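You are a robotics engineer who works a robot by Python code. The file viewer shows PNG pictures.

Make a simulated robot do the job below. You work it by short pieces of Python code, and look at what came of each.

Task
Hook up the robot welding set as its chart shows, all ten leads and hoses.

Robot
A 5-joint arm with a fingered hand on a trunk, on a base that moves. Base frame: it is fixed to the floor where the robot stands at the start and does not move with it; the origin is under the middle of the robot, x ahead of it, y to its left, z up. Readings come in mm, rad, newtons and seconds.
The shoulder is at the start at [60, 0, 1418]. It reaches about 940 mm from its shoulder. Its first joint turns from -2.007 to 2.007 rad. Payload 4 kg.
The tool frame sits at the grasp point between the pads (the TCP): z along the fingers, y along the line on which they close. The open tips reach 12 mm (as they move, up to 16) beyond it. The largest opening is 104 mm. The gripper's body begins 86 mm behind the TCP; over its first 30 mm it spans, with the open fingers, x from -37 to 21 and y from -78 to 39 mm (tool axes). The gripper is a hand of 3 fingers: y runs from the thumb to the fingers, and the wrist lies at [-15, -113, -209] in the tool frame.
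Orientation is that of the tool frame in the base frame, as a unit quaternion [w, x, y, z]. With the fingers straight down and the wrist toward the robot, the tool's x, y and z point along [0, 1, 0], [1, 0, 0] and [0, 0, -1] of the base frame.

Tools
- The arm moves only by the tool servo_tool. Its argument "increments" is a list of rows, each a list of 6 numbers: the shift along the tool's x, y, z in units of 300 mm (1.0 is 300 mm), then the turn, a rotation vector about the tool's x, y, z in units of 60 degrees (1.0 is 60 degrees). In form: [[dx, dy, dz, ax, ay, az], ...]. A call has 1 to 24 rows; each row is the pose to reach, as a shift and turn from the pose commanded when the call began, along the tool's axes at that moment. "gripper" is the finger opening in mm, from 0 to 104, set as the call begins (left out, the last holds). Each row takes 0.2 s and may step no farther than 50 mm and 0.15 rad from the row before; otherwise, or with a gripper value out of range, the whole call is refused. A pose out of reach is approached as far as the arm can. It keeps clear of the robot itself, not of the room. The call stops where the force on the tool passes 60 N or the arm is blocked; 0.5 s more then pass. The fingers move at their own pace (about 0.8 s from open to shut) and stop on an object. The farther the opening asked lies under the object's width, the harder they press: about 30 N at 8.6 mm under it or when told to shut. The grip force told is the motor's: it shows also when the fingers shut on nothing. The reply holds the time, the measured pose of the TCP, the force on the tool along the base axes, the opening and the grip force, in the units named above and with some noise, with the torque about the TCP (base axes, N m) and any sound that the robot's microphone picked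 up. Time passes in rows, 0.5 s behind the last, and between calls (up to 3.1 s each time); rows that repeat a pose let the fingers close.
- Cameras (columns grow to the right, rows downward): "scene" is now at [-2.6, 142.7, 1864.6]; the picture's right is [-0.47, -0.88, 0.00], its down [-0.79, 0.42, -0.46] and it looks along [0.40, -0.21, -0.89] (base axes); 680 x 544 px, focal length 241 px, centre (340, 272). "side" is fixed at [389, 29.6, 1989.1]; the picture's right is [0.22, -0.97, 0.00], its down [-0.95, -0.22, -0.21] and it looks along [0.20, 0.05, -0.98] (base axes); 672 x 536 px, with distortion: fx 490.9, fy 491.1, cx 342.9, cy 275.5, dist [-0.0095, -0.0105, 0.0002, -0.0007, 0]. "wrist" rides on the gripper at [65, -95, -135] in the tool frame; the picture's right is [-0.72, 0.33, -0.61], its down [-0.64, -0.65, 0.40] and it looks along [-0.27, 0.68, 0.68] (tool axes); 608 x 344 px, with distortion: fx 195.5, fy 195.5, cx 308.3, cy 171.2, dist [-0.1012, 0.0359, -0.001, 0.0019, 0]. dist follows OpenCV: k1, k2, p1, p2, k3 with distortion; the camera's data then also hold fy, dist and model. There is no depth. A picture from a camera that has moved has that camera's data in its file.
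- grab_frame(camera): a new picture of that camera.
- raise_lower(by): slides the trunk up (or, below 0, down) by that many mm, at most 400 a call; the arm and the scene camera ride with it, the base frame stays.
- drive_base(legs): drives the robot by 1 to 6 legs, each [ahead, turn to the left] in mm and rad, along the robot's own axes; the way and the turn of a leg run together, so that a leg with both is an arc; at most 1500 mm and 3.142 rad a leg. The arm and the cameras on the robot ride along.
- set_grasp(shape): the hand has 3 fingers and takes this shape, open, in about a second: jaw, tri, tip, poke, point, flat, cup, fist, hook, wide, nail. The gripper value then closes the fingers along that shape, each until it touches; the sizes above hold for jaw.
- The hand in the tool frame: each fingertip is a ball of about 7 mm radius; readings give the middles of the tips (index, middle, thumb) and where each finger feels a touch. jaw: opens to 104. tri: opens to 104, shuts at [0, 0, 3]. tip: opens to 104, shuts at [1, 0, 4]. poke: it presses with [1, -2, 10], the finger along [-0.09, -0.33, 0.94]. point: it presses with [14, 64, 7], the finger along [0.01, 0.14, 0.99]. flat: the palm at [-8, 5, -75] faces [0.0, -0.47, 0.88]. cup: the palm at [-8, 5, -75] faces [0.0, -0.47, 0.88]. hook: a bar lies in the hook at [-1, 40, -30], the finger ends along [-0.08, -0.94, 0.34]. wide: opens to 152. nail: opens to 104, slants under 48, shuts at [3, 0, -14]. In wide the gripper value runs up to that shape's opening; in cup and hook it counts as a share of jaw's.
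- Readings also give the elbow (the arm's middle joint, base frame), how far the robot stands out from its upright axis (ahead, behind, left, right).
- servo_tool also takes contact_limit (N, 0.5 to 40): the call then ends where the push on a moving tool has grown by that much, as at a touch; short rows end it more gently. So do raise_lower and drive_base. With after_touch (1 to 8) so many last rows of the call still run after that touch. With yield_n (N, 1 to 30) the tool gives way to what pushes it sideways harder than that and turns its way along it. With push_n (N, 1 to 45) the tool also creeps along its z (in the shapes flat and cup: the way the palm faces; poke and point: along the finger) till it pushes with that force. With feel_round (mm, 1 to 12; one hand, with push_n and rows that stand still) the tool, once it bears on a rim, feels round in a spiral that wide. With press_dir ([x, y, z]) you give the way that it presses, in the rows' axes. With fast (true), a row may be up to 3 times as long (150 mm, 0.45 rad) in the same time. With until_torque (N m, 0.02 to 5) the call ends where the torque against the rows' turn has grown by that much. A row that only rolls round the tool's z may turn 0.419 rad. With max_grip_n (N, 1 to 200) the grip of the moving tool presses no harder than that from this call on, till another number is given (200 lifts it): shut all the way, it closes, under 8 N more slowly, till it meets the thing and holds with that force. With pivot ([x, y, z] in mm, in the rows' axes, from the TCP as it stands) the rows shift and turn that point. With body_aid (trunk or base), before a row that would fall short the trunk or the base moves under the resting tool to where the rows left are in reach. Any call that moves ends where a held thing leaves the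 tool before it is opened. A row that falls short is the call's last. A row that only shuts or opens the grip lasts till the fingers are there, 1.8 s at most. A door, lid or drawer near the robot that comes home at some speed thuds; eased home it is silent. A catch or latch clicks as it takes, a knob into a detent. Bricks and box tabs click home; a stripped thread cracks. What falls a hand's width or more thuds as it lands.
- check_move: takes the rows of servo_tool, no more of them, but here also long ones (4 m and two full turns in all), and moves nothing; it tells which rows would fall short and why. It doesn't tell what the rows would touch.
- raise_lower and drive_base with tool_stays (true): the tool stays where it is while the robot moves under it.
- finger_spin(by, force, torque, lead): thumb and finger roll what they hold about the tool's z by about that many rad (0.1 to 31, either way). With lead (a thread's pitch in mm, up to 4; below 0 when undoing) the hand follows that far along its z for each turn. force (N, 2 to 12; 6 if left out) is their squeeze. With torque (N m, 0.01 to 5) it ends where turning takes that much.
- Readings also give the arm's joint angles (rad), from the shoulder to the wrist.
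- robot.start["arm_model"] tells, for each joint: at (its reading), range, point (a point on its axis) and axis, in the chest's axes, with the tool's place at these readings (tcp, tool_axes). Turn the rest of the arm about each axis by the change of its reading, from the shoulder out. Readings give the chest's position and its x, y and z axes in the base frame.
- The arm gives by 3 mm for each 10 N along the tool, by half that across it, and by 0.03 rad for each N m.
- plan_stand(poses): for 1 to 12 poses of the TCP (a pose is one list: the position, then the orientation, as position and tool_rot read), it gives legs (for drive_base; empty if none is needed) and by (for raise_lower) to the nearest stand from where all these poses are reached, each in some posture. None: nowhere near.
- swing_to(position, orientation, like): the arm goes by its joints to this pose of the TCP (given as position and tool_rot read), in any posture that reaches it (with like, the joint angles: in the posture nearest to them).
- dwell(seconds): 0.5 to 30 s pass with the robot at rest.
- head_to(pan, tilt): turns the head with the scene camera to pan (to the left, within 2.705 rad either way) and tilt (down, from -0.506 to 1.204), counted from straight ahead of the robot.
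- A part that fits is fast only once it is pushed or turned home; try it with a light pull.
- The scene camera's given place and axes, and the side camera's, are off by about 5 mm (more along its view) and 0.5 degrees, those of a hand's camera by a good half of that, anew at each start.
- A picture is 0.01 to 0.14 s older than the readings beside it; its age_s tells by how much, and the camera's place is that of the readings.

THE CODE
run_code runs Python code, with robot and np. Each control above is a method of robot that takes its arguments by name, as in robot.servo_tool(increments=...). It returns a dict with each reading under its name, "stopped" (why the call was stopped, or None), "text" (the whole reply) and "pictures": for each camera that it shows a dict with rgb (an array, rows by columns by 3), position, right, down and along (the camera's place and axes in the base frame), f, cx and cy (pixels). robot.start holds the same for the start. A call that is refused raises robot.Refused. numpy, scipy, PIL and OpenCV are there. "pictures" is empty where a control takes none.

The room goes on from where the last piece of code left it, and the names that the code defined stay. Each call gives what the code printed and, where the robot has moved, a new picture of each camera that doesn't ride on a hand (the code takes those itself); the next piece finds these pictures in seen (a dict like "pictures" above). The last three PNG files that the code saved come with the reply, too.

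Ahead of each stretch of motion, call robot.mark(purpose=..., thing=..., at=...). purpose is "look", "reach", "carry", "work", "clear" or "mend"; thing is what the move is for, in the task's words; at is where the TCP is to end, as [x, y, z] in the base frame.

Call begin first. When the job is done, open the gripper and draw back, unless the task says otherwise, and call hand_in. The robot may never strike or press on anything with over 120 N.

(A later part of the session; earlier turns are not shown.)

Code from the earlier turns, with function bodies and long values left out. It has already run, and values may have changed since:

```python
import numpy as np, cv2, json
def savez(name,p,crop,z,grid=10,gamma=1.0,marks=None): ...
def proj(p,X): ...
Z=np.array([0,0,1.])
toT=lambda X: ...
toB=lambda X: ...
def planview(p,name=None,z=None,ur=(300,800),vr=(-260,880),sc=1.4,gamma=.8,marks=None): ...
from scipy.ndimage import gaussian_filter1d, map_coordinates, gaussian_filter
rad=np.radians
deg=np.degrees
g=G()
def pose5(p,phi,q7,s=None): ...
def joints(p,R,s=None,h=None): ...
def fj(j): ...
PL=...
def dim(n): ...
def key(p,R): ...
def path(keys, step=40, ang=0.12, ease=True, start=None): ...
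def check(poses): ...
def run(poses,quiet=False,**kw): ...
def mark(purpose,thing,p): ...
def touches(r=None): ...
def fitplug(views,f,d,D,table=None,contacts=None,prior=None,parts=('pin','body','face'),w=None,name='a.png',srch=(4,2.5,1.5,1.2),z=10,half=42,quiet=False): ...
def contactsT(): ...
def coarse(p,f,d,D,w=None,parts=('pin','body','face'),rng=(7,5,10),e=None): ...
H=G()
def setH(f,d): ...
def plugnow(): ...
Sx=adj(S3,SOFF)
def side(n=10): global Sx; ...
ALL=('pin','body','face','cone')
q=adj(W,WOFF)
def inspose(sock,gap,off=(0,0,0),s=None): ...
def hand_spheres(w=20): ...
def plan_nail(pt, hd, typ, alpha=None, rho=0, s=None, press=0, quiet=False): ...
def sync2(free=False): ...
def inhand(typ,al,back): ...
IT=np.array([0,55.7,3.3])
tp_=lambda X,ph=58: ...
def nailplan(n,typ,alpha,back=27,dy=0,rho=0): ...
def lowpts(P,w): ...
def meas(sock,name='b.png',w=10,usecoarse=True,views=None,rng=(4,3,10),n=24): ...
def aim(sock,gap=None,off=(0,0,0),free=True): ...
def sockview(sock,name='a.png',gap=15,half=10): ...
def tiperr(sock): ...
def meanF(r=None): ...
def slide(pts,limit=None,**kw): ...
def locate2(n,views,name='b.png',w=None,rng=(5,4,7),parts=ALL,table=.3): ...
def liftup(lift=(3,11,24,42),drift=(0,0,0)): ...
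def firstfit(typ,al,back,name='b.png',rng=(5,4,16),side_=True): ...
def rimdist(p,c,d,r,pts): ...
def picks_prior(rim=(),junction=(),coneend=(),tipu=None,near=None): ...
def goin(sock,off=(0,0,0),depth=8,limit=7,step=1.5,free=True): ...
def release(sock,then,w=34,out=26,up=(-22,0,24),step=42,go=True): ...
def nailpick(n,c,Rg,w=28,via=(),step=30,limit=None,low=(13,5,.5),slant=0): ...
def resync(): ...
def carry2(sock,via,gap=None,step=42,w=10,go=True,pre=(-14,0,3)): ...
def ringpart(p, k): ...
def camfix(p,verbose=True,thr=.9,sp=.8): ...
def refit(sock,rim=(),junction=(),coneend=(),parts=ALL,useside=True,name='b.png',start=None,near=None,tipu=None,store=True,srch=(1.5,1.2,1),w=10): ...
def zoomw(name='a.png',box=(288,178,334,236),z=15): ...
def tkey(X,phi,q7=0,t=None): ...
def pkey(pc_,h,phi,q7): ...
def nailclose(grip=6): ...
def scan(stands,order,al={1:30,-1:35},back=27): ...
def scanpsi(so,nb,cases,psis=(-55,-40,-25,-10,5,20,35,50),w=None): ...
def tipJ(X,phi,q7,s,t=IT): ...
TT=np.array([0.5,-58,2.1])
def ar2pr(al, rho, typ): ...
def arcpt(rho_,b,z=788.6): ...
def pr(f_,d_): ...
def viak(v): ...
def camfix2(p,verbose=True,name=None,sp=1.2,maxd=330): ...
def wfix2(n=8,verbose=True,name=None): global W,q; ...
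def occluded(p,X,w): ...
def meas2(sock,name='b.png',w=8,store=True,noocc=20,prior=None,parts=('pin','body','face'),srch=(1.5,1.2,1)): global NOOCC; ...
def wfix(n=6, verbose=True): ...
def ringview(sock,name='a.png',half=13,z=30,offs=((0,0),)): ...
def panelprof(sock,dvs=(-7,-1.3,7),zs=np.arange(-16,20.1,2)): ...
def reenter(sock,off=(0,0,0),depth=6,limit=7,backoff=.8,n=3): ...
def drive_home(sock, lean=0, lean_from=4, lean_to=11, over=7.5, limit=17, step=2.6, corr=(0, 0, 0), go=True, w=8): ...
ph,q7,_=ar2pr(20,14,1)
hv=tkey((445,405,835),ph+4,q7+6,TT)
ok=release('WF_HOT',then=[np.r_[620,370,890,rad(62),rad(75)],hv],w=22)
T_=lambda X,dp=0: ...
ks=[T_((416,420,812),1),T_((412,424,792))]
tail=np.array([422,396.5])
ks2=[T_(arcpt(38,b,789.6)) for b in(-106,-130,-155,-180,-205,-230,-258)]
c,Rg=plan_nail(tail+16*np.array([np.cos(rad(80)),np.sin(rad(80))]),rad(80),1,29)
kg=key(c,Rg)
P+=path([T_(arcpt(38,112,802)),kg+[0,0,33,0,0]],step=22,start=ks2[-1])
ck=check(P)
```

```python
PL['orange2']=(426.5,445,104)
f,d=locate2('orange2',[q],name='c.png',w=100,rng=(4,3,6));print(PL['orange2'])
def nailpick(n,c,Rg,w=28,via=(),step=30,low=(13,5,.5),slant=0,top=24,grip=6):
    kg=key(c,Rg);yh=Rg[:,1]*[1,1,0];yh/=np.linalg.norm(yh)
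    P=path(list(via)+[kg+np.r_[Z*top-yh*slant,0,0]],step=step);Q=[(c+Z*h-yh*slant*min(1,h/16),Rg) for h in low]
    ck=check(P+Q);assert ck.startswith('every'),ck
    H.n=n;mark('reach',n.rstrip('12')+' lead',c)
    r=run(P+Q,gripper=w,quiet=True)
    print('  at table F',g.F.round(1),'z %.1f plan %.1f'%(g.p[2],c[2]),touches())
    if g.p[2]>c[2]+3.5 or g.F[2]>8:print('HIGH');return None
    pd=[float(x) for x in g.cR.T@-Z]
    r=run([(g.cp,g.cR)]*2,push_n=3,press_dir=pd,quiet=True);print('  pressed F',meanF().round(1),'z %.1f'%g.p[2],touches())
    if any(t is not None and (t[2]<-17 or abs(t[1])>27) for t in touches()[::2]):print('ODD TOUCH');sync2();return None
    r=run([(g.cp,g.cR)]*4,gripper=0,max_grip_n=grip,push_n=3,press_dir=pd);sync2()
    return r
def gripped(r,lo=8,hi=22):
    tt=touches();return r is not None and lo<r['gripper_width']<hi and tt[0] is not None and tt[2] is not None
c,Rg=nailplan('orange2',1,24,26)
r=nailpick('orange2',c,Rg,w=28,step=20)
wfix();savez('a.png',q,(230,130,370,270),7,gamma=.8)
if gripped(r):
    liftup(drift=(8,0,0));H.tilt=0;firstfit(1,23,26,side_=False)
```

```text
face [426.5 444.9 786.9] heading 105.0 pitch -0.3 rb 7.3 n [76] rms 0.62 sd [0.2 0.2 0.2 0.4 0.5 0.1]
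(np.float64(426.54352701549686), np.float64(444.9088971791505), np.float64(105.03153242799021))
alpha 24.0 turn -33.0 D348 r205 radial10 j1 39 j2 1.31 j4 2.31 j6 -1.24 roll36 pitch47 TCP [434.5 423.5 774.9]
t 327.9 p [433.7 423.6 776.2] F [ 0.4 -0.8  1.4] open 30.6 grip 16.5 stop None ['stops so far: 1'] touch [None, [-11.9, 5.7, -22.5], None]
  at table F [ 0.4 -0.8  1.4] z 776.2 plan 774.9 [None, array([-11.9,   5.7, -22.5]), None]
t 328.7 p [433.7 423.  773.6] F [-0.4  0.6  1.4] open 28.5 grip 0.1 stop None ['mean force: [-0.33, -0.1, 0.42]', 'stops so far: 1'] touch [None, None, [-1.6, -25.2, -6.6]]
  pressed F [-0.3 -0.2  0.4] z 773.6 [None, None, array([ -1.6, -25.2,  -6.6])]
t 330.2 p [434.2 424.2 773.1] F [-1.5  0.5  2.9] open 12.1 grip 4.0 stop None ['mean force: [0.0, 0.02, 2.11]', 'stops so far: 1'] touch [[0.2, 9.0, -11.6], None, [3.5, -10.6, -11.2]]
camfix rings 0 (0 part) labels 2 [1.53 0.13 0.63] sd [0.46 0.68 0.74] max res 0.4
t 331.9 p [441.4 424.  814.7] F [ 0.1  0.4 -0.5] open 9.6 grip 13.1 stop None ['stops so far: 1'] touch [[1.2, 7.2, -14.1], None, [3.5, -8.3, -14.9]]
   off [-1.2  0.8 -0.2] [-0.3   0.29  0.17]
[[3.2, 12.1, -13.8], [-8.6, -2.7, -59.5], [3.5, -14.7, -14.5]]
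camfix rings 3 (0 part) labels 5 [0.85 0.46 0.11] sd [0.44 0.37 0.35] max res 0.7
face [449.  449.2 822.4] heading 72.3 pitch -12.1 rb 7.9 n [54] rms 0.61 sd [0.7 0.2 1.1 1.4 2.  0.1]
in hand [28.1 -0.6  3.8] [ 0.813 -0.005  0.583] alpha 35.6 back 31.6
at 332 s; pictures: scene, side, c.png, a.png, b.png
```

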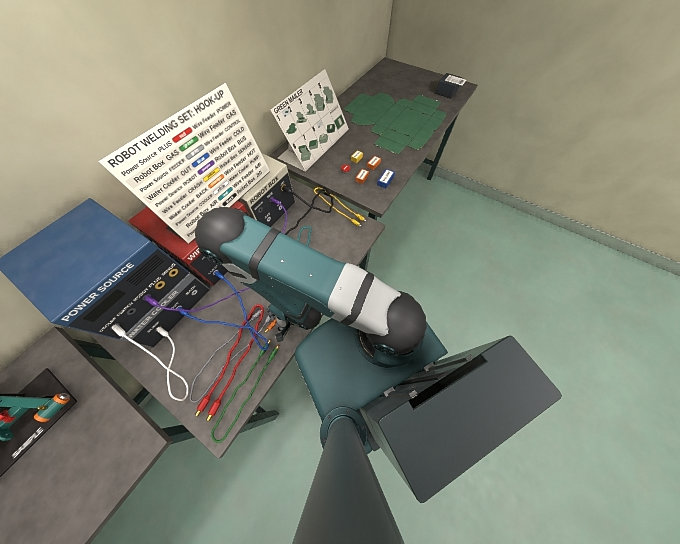

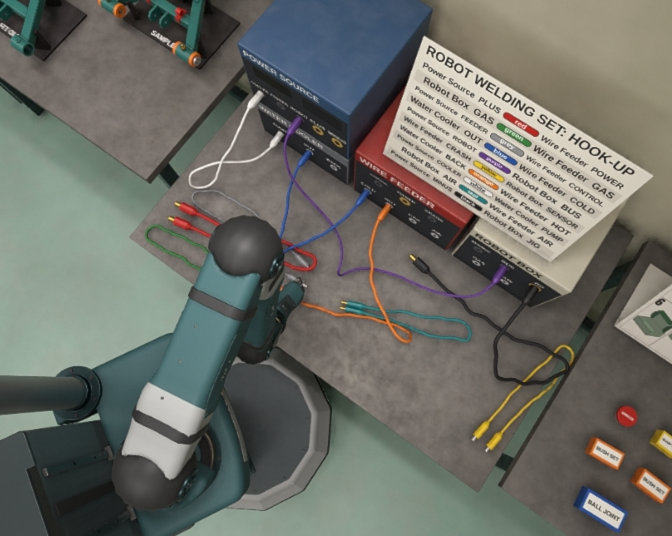

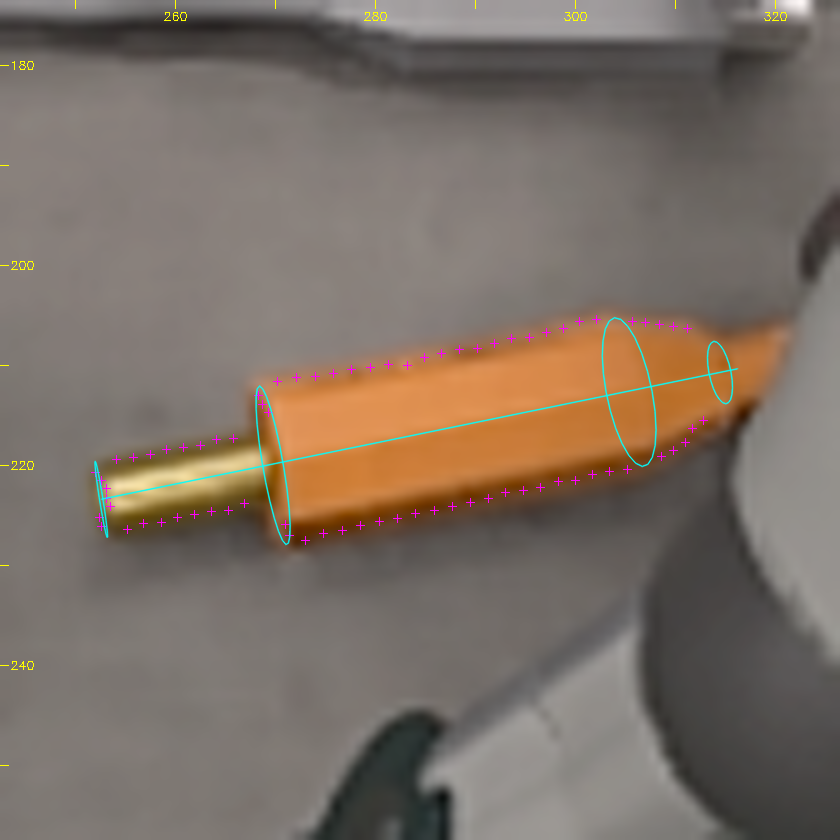

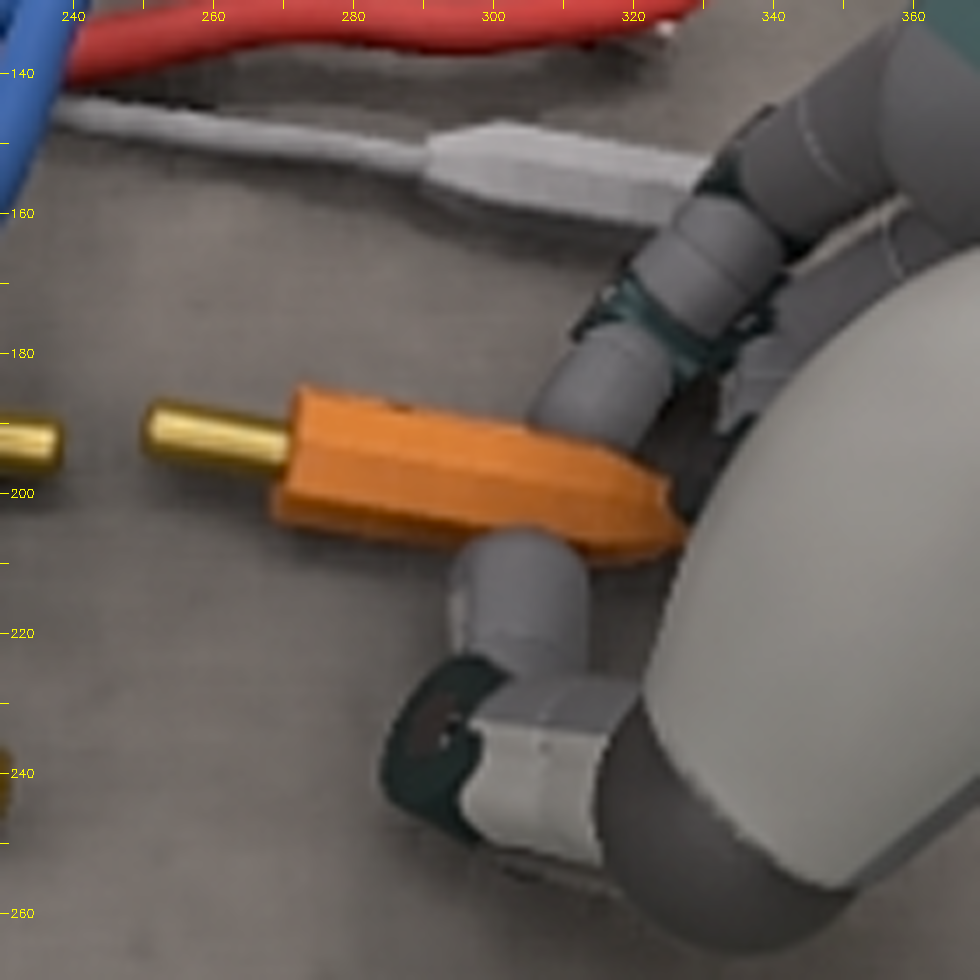

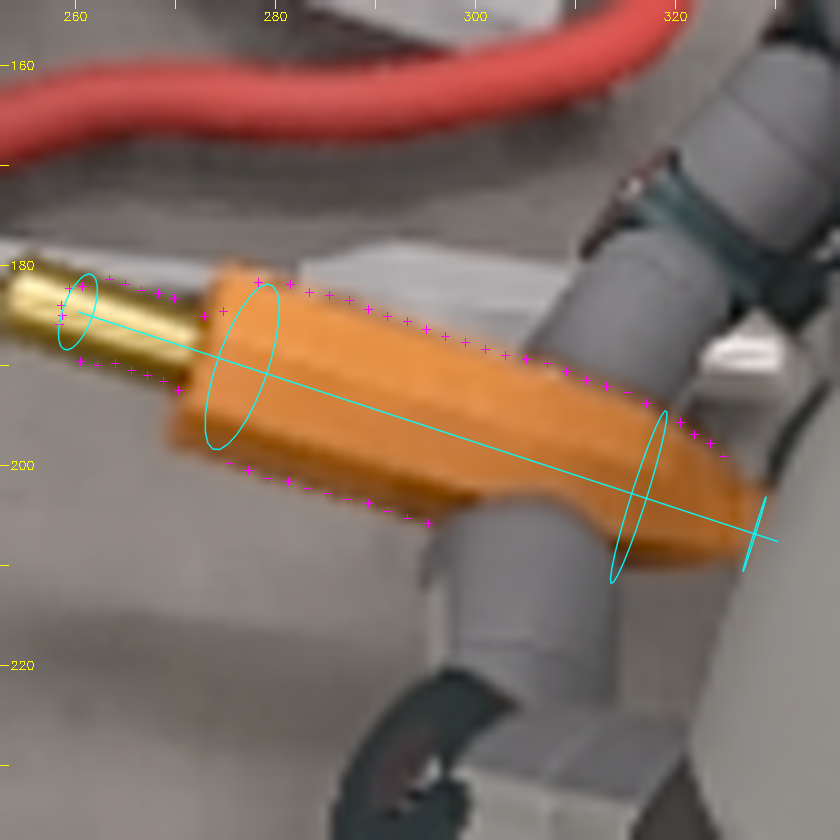

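```python
def fit1(al,back,dy=-3,views=None,name='b.png',w=8):
    H.f,H.d=inhand(1,al,back);H.f[1]=dy;H.d[1]=-.06;H.d/=np.linalg.norm(H.d);f,d=plugnow();D_=dim(H.n)
    f1,d1=coarse(q,f,d,D_,w,ALL,(4,3,5),e=np.cross(d,f-toT(q['position'])))
    f2,d2=fitplug(views or [q],f1,d1,D_,contacts=contactsT(),w=w,srch=(2,1.5,1.2,1),parts=ALL,name=name);setH(f2,d2)
    pc=np.mean([t for t in touches()[::2]],0);print('in hand',H.f.round(1),H.d.round(3),'alpha %.1f back %.1f'%(deg(np.arcsin(H.d[2])),(H.f-pc)@H.d))
wfix(12);fit1(22,33)
side(10);planview(Sx,'a.png',ur=(300,800),vr=(-260,880),sc=1.4)
```

```text
camfix rings 3 (0 part) labels 5 [0.85 0.46 0.11] sd [0.44 0.37 0.35] max res 0.7
face [445.3 453.  828.5] heading 79.8 pitch -2.5 rb 7.7 n [65] rms 0.63 sd [0.7 0.1 1.  1.2 1.7 0.1]
in hand [32.9 -5.4 -0.8] [ 0.89  -0.137  0.436] alpha 25.8 back 33.8
at 332 s; pictures: b.png, a.png
```

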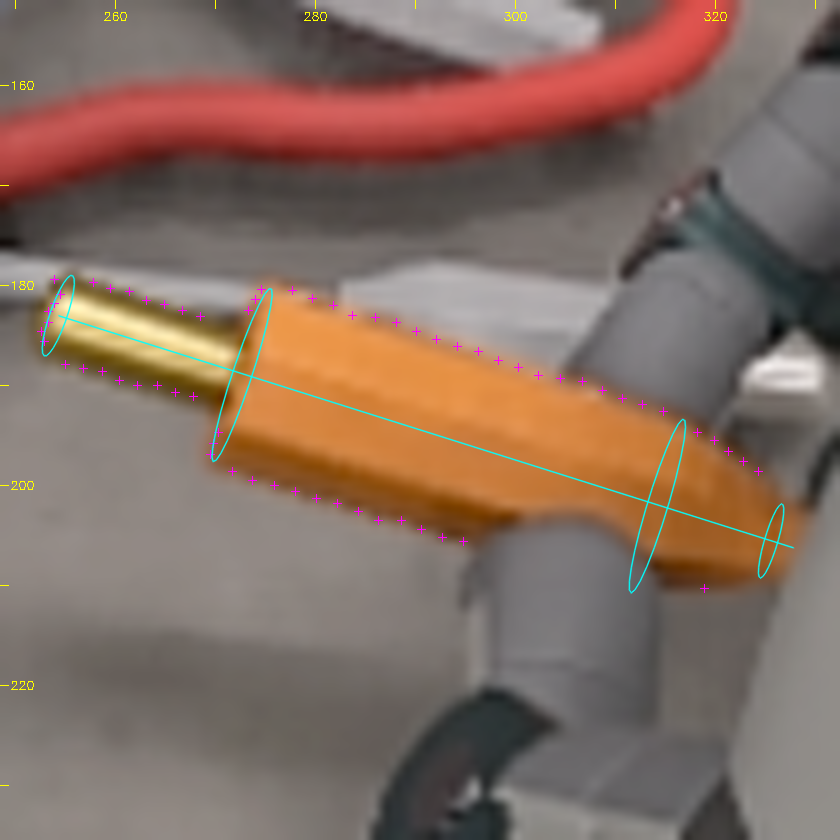

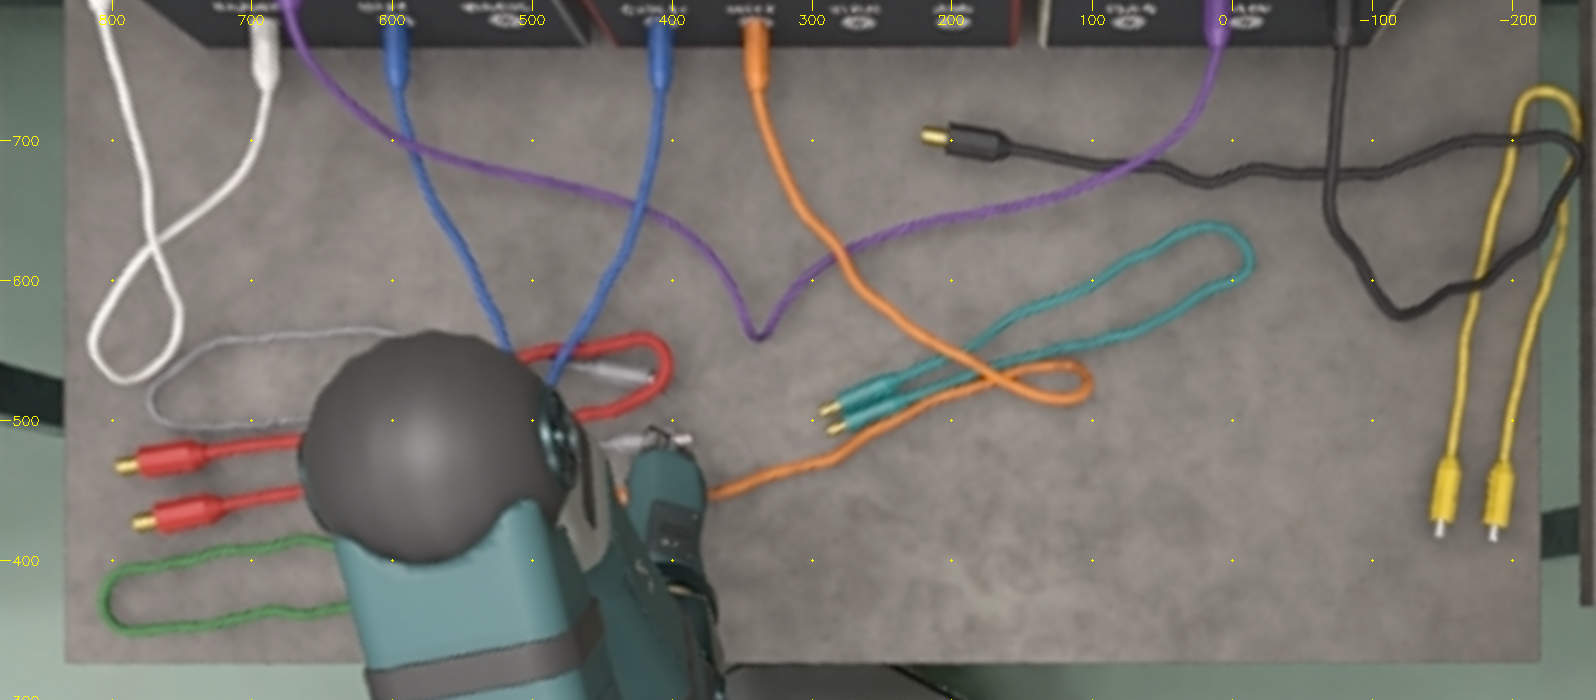

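```python
def hue_mask(p,col):
    hsv=cv2.cvtColor(p['rgb'],cv2.COLOR_RGB2HSV_FULL).astype(float);h=hsv[...,0]*360/256;s_=hsv[...,1]/255
    lo,hi,sm={'purple':(262,300,.28),'blue':(205,232,.45),'orange':(15,34,.5),'teal':(165,195,.42),'red':(345,372,.5),'green':(90,140,.35),'yellow':(42,60,.5)}[col]
    return (((h>lo)&(h<hi))|((h+360>lo)&(h+360<hi)))&(s_>sm)&(hsv[...,2]>35)
def cord3d(col,pw,vs,ur=(560,800),zr=(782,1000)):
    from scipy.ndimage import distance_transform_edt as edt
    ms=hue_mask(Sx,col);mw=hue_mask(pw,col);Ds=edt(~ms)-edt(ms);Dw=edt(~mw)-edt(mw)*.5;out=[]
    U,Zz=np.meshgrid(np.arange(*ur,2.),np.arange(*zr,2.))
    for v in vs:
        X=np.c_[U.ravel(),np.full(U.size,v),Zz.ravel()];a=proj(Sx,toB(X));b=proj(pw,toB(X))
        c=map_coordinates(Ds,[a[:,1],a[:,0]],order=1,cval=99)+map_coordinates(Dw,[b[:,1],b[:,0]],order=1,cval=99);i=c.argmin()
        if c[i]<1:out.append(X[i])
    return np.array(out)
PUR=cord3d('purple',q,np.arange(40,600,20.),ur=(540,722));print(PUR.round().astype(int).tolist())
savez('a.png',q,(0,0,608,344),2.5,gamma=.8,marks=proj(q,toB(PUR)))
p1,R1=inspose('WC_BACK',22);S_=hand_spheres(8);C=p1+S_[:,:3]@R1.T
print(fj(joints(p1,R1)));print(np.c_[C,S_[:,3]].round()[[0,2,4,7,15,18,21,23,24,27,33]])
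```

```text
[[686, 40, 908], [666, 60, 896], [650, 80, 904], [638, 100, 916], [630, 120, 922], [622, 140, 926], [616, 160, 930], [612, 180, 934], [634, 200, 832], [632, 220, 824], [626, 240, 820], [618, 260, 822], [602, 360, 822], [622, 380, 818], [634, 400, 818], [648, 440, 830], [652, 460, 838], [656, 480, 852], [656, 500, 864], [658, 520, 884], [660, 540, 902]]
D585 r551 radial15 j1 44 j2 1.21 j4 1.37 j6 0.28 roll128 pitch74
[[ 710.  496.  829.    7.]
 [ 705.  483.  825.    8.]
 [ 695.  458.  829.    9.]
 [ 686.  446.  858.   13.]
 [ 712.  512.  846.    8.]
 [ 713.  523.  865.   10.]
 [ 699.  508.  897.   14.]
 [ 688.  491.  916.   19.]
 [ 672.  454.  877.   25.]
 [ 669.  479.  928.   28.]
 [ 730.  469. 1012.   19.]]
at 332 s; pictures: a.png
```

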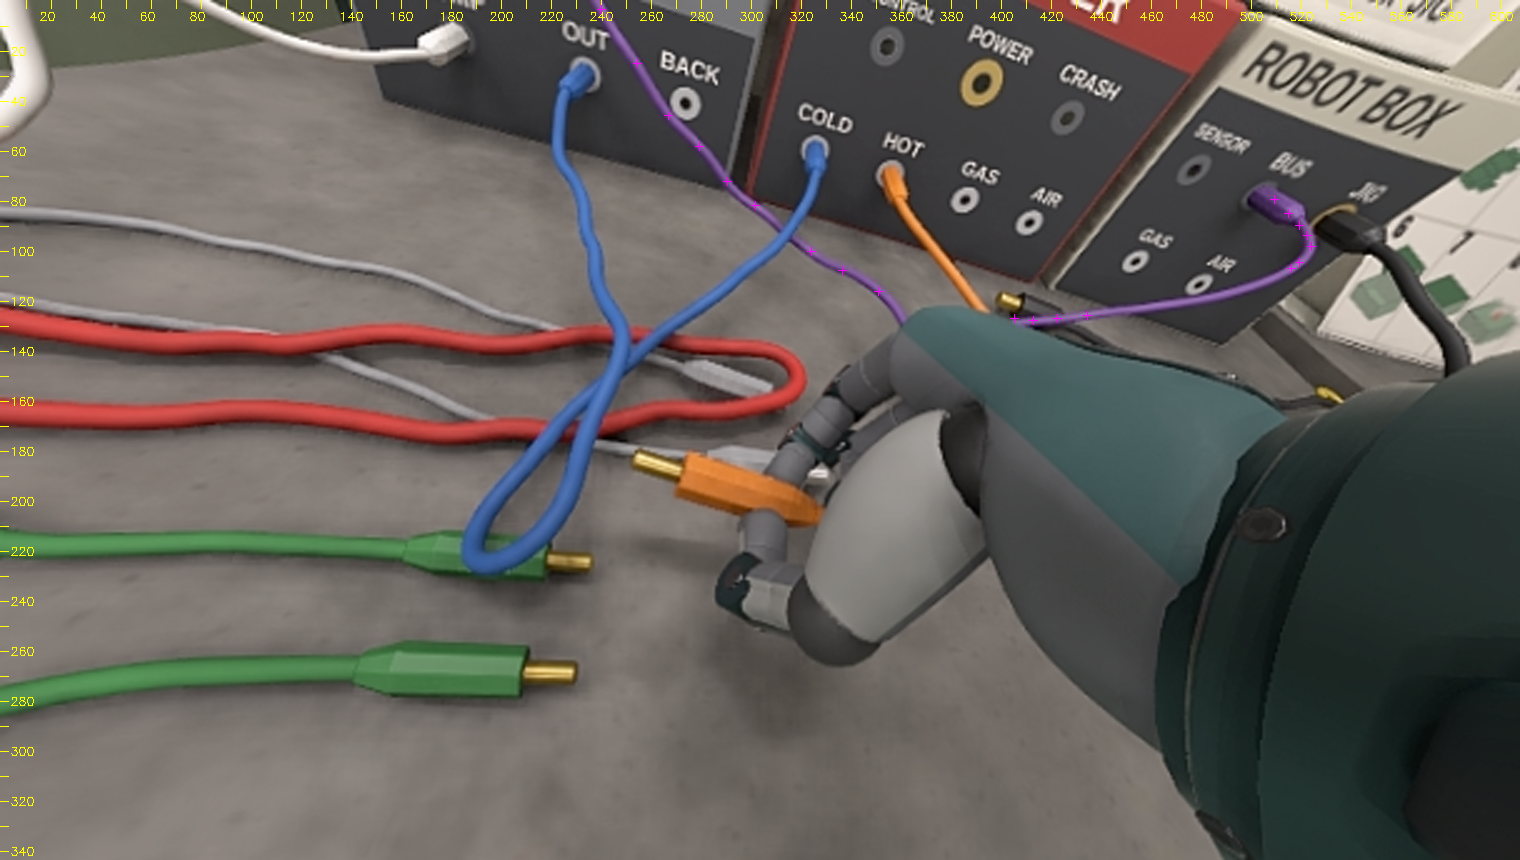

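```python
sync2(True)
kc=key(g.cp,g.cR);k0=key(*inspose('WC_BACK',24));print(k0[:3],deg(k0[3:]),deg(kc[3:]))
P=path([viak((470,500,885,.15,12)),viak((525,610,915,.35,8))],step=36)
ck=check(P);print(len(P),[round(joints(*x)['D']) for x in P],ck[:125])
if ck.startswith('every'):
    mark('carry','orange hose',P[-1][0]);run(P);side(16);wfix()
    planview(Sx,'a.png',ur=(300,800),vr=(-260,880),sc=1.4);savez('c.png',q,(0,0,608,344),2.5,gamma=.8)
    f,d=plugnow();f2,d2=fitplug([q,Sx],f,d,dim(H.n),contacts=contactsT(),w=8,srch=(2,1.5,1.2,1),parts=ALL,name='b.png');setH(f2,d2);print(H.f,H.d)
```

```text
[713.226 513.788 827.448] [ 74.021 128.269] [46.849 36.454]
9 [317, 318, 329, 344, 360, 379, 401, 418, 427] every row is in reach
fingertips at the last pose, as now bent (base frame): [[726.0, 352.0, 923.0], [705.0, 329.0, 961.0], [
t 334.0 p [527.  611.7 916.5] F [-0.4  0.1 -0.8] open 9.5 grip 13.8 stop None ['stops so far: 1'] touch [[3.0, 6.5, -13.5], None, [3.8, -8.2, -14.9]]
   off [2.  1.7 1.5] [-0.16  0.2   0.22]
camfix rings 2 (0 part) labels 8 [0.51 1.98 1.12] sd [0.29 0.38 0.33] max res 1.3
face [541.  636.4 932.2] heading 69.6 pitch 5.5 rb 7.5 n [48, 28] rms 0.90 sd [0.2 0.2 0.9 0.5 1.6 0.1]
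[33.965 -4.55  -2.385] [ 0.912 -0.124  0.392]
at 334 s; pictures: scene, side, a.png, c.png, b.png
```

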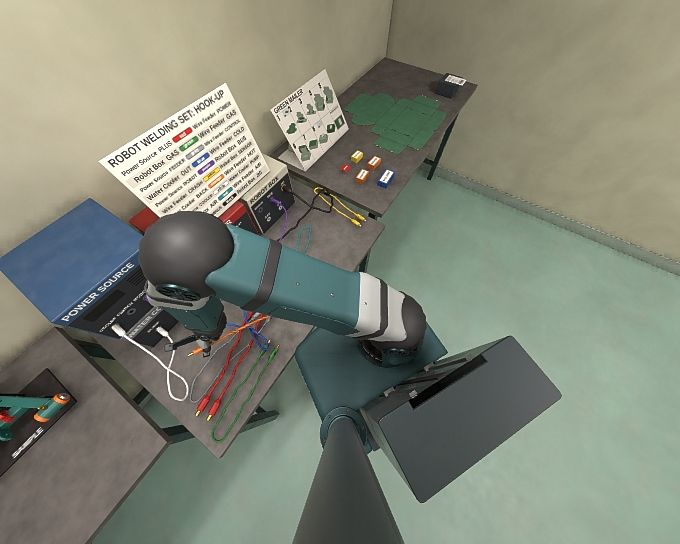

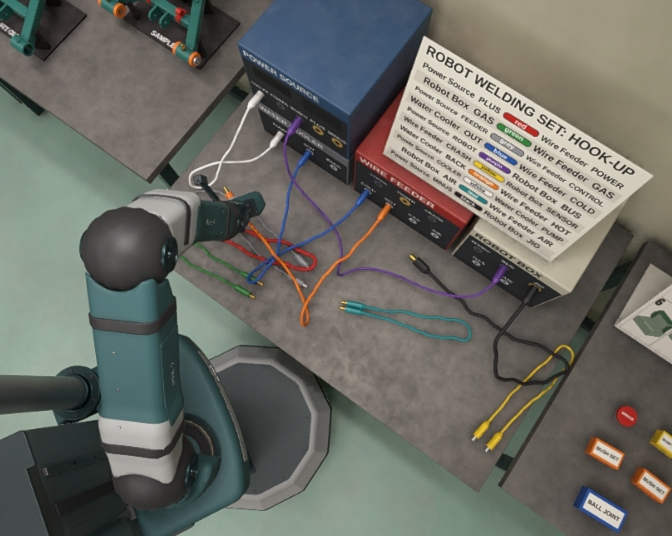

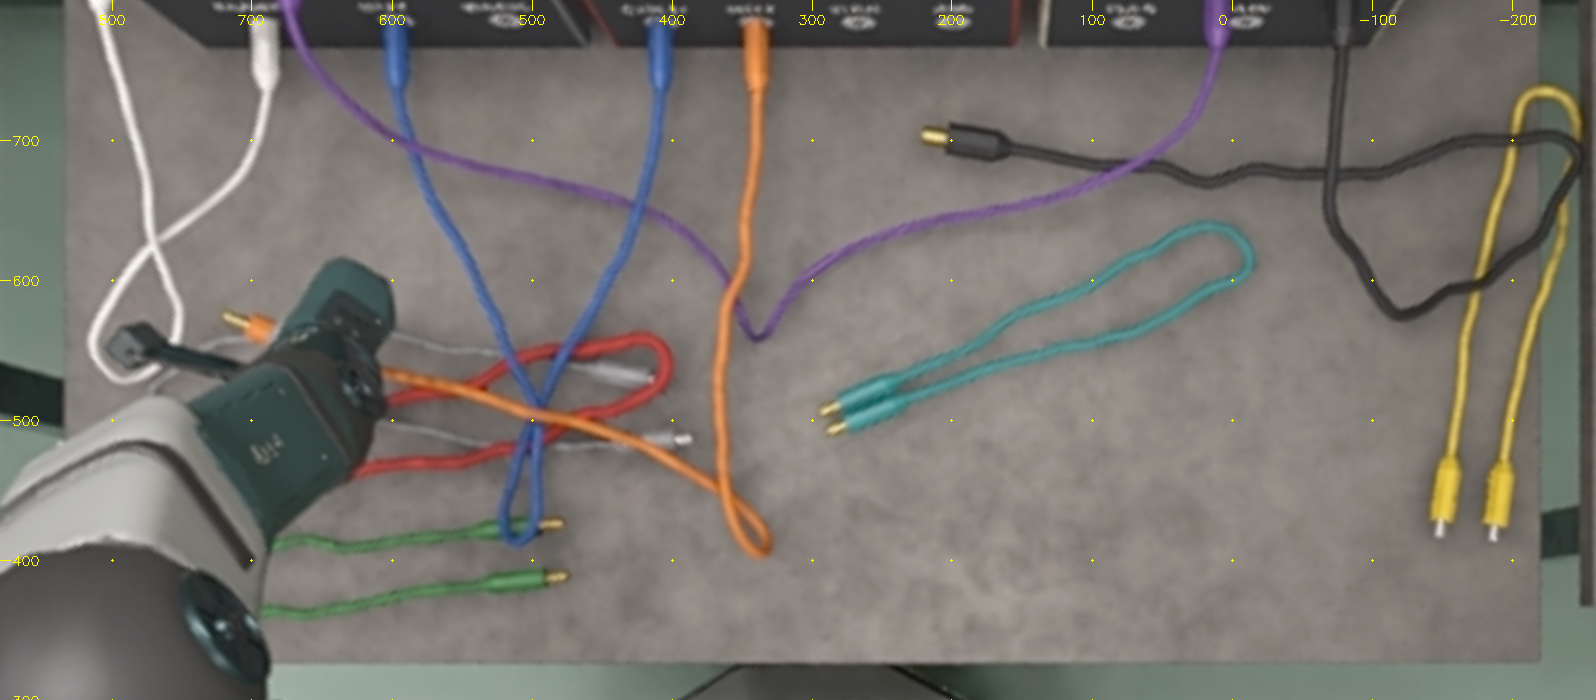

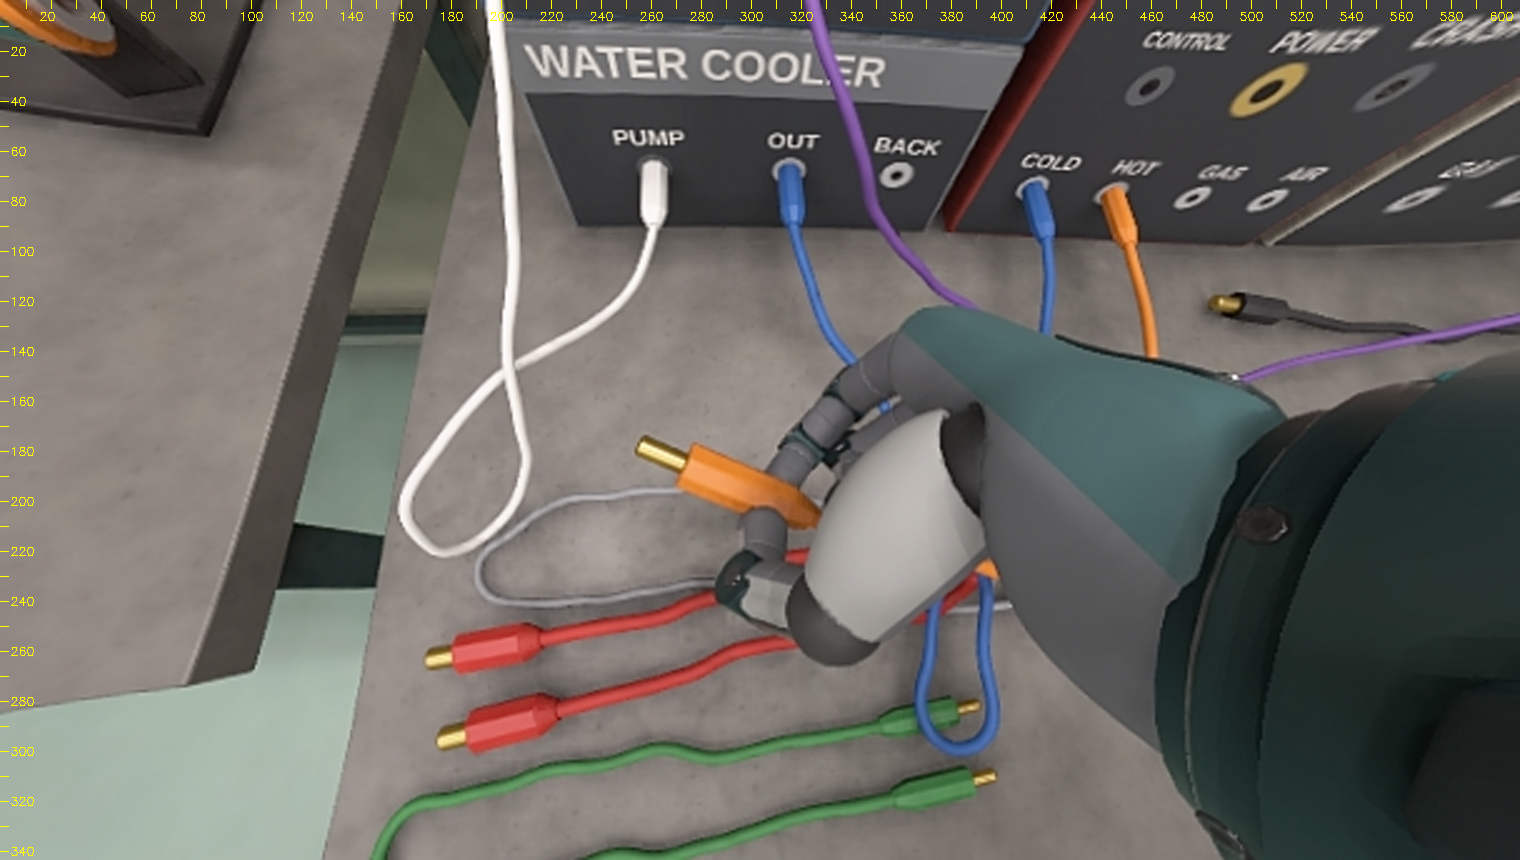

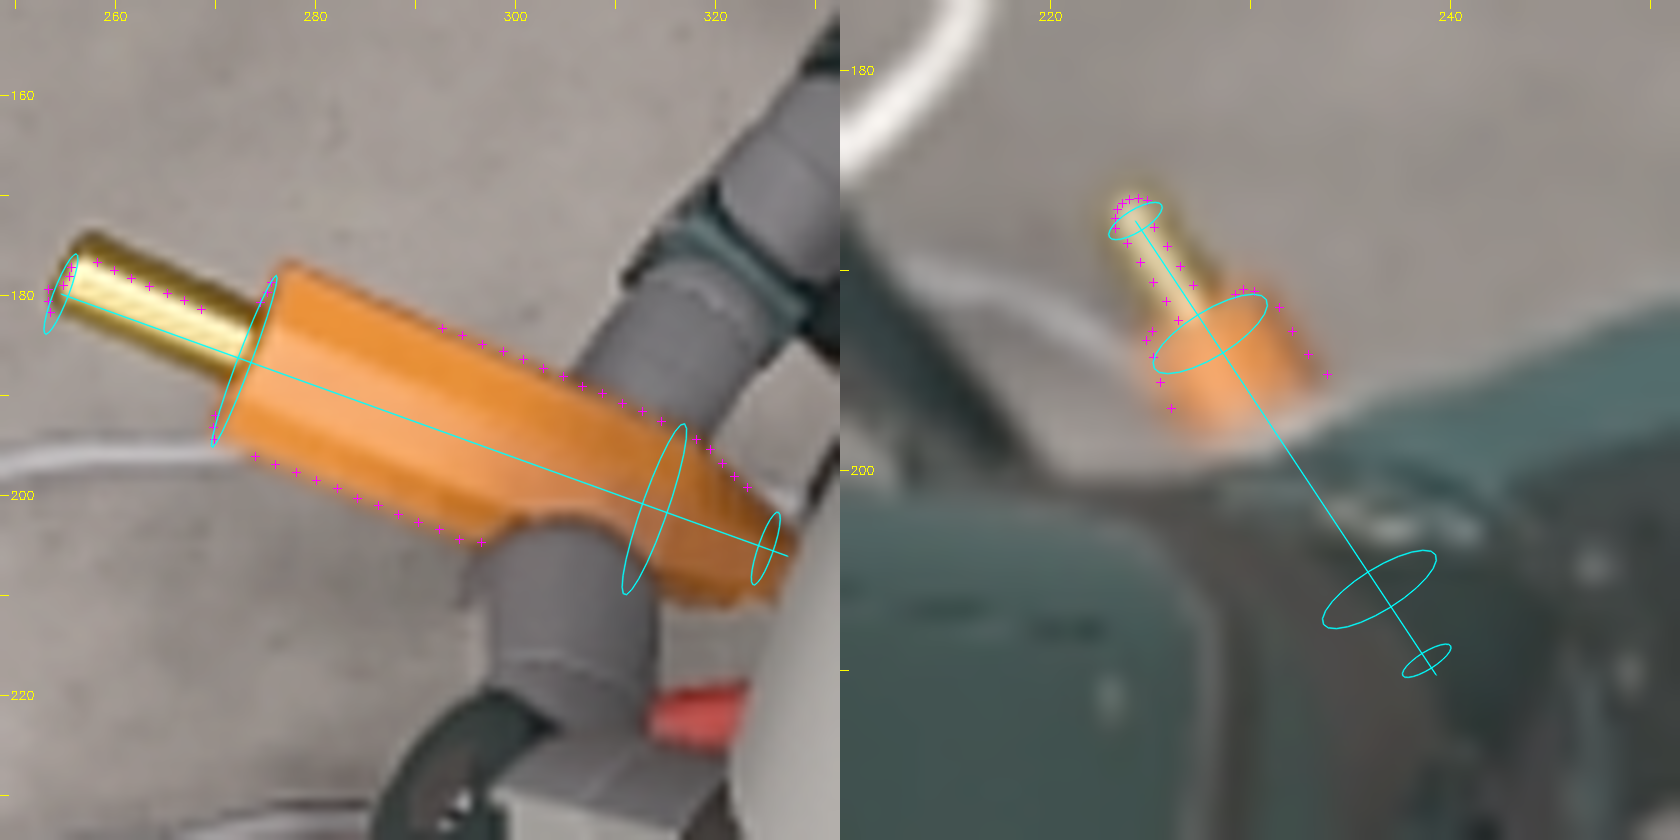

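```python
fit1(22,33,views=[q,Sx],name=None);sync2(True)
ok=carry2('WC_BACK',via=[(610,555,930,.45,3),(685,510,912,.9,-3),(706,510,868,1,-2)],pre=(-2,0,9),step=34,gap=25)
if ok:
    wfix2();side(24);f,d=plugnow();f1,d1=coarse(q,f,d,dim(H.n),8,ALL,(4,3,7),e=np.cross(d,f-toT(q['position'])));setH(f1,d1)
    meas2('WC_BACK',srch=(2,1.5,1.2,1));planview(Sx,'c.png',ur=(300,800),vr=(-260,880),sc=1.4);savez('a.png',q,(180,100,380,270),6,gamma=.8)
```

```text
face [541.6 635.9 934.6] heading 67.2 pitch 8.7 rb 7.7 n [63, 29] rms 0.48 sd [0.2 0.2 0.8 0.4 1.5 0.1]
in hand [34.9 -4.8 -4.7] [ 0.938 -0.109  0.33 ] alpha 19.3 back 33.1
14 final D619 r589 radial14 j1 43 j2 1.28 j4 1.18 j6 0.47 roll121 pitch78 {'PS': (-17.3, 33, 0)} way {'PS': (7.7, 33, 13)} D 433..595 every row is in reach

t 337.3 p [709.4 512.6 825.8] F [-0.4  0.1  0.5] open 9.3 grip 13.4 stop None ['stops so far: 1'] touch [[3.0, 7.7, -14.5], None, [3.8, -7.9, -15.5]]
   off [-0.8 -1.1 -0.4] [-0.05 -0.13  0.27]
camfix2 pts 167 [1.35 1.9  0.72] sd [0.17 0.2  0.17] rms px 0.19 bias -0.09
camfix2 pts 167 [1.35 1.89 0.74] sd [0.17 0.2  0.17] rms px 0.20 bias -0.09
wrist only tip [-11.4   3.   -2.7] yaw 2.9 pitch -0.1 in hand [34.4 -5.  -2.1] [ 0.922 -0.14   0.36 ]
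both tip [-11.4   2.8  -1.4] yaw 2.8 pitch 1.1 in hand [34.6 -5.6 -3. ] [ 0.927 -0.153  0.344]
defl [-2.8  0.1 -1. ]
at 337 s; pictures: scene, side, b.png, c.png, a.png
```

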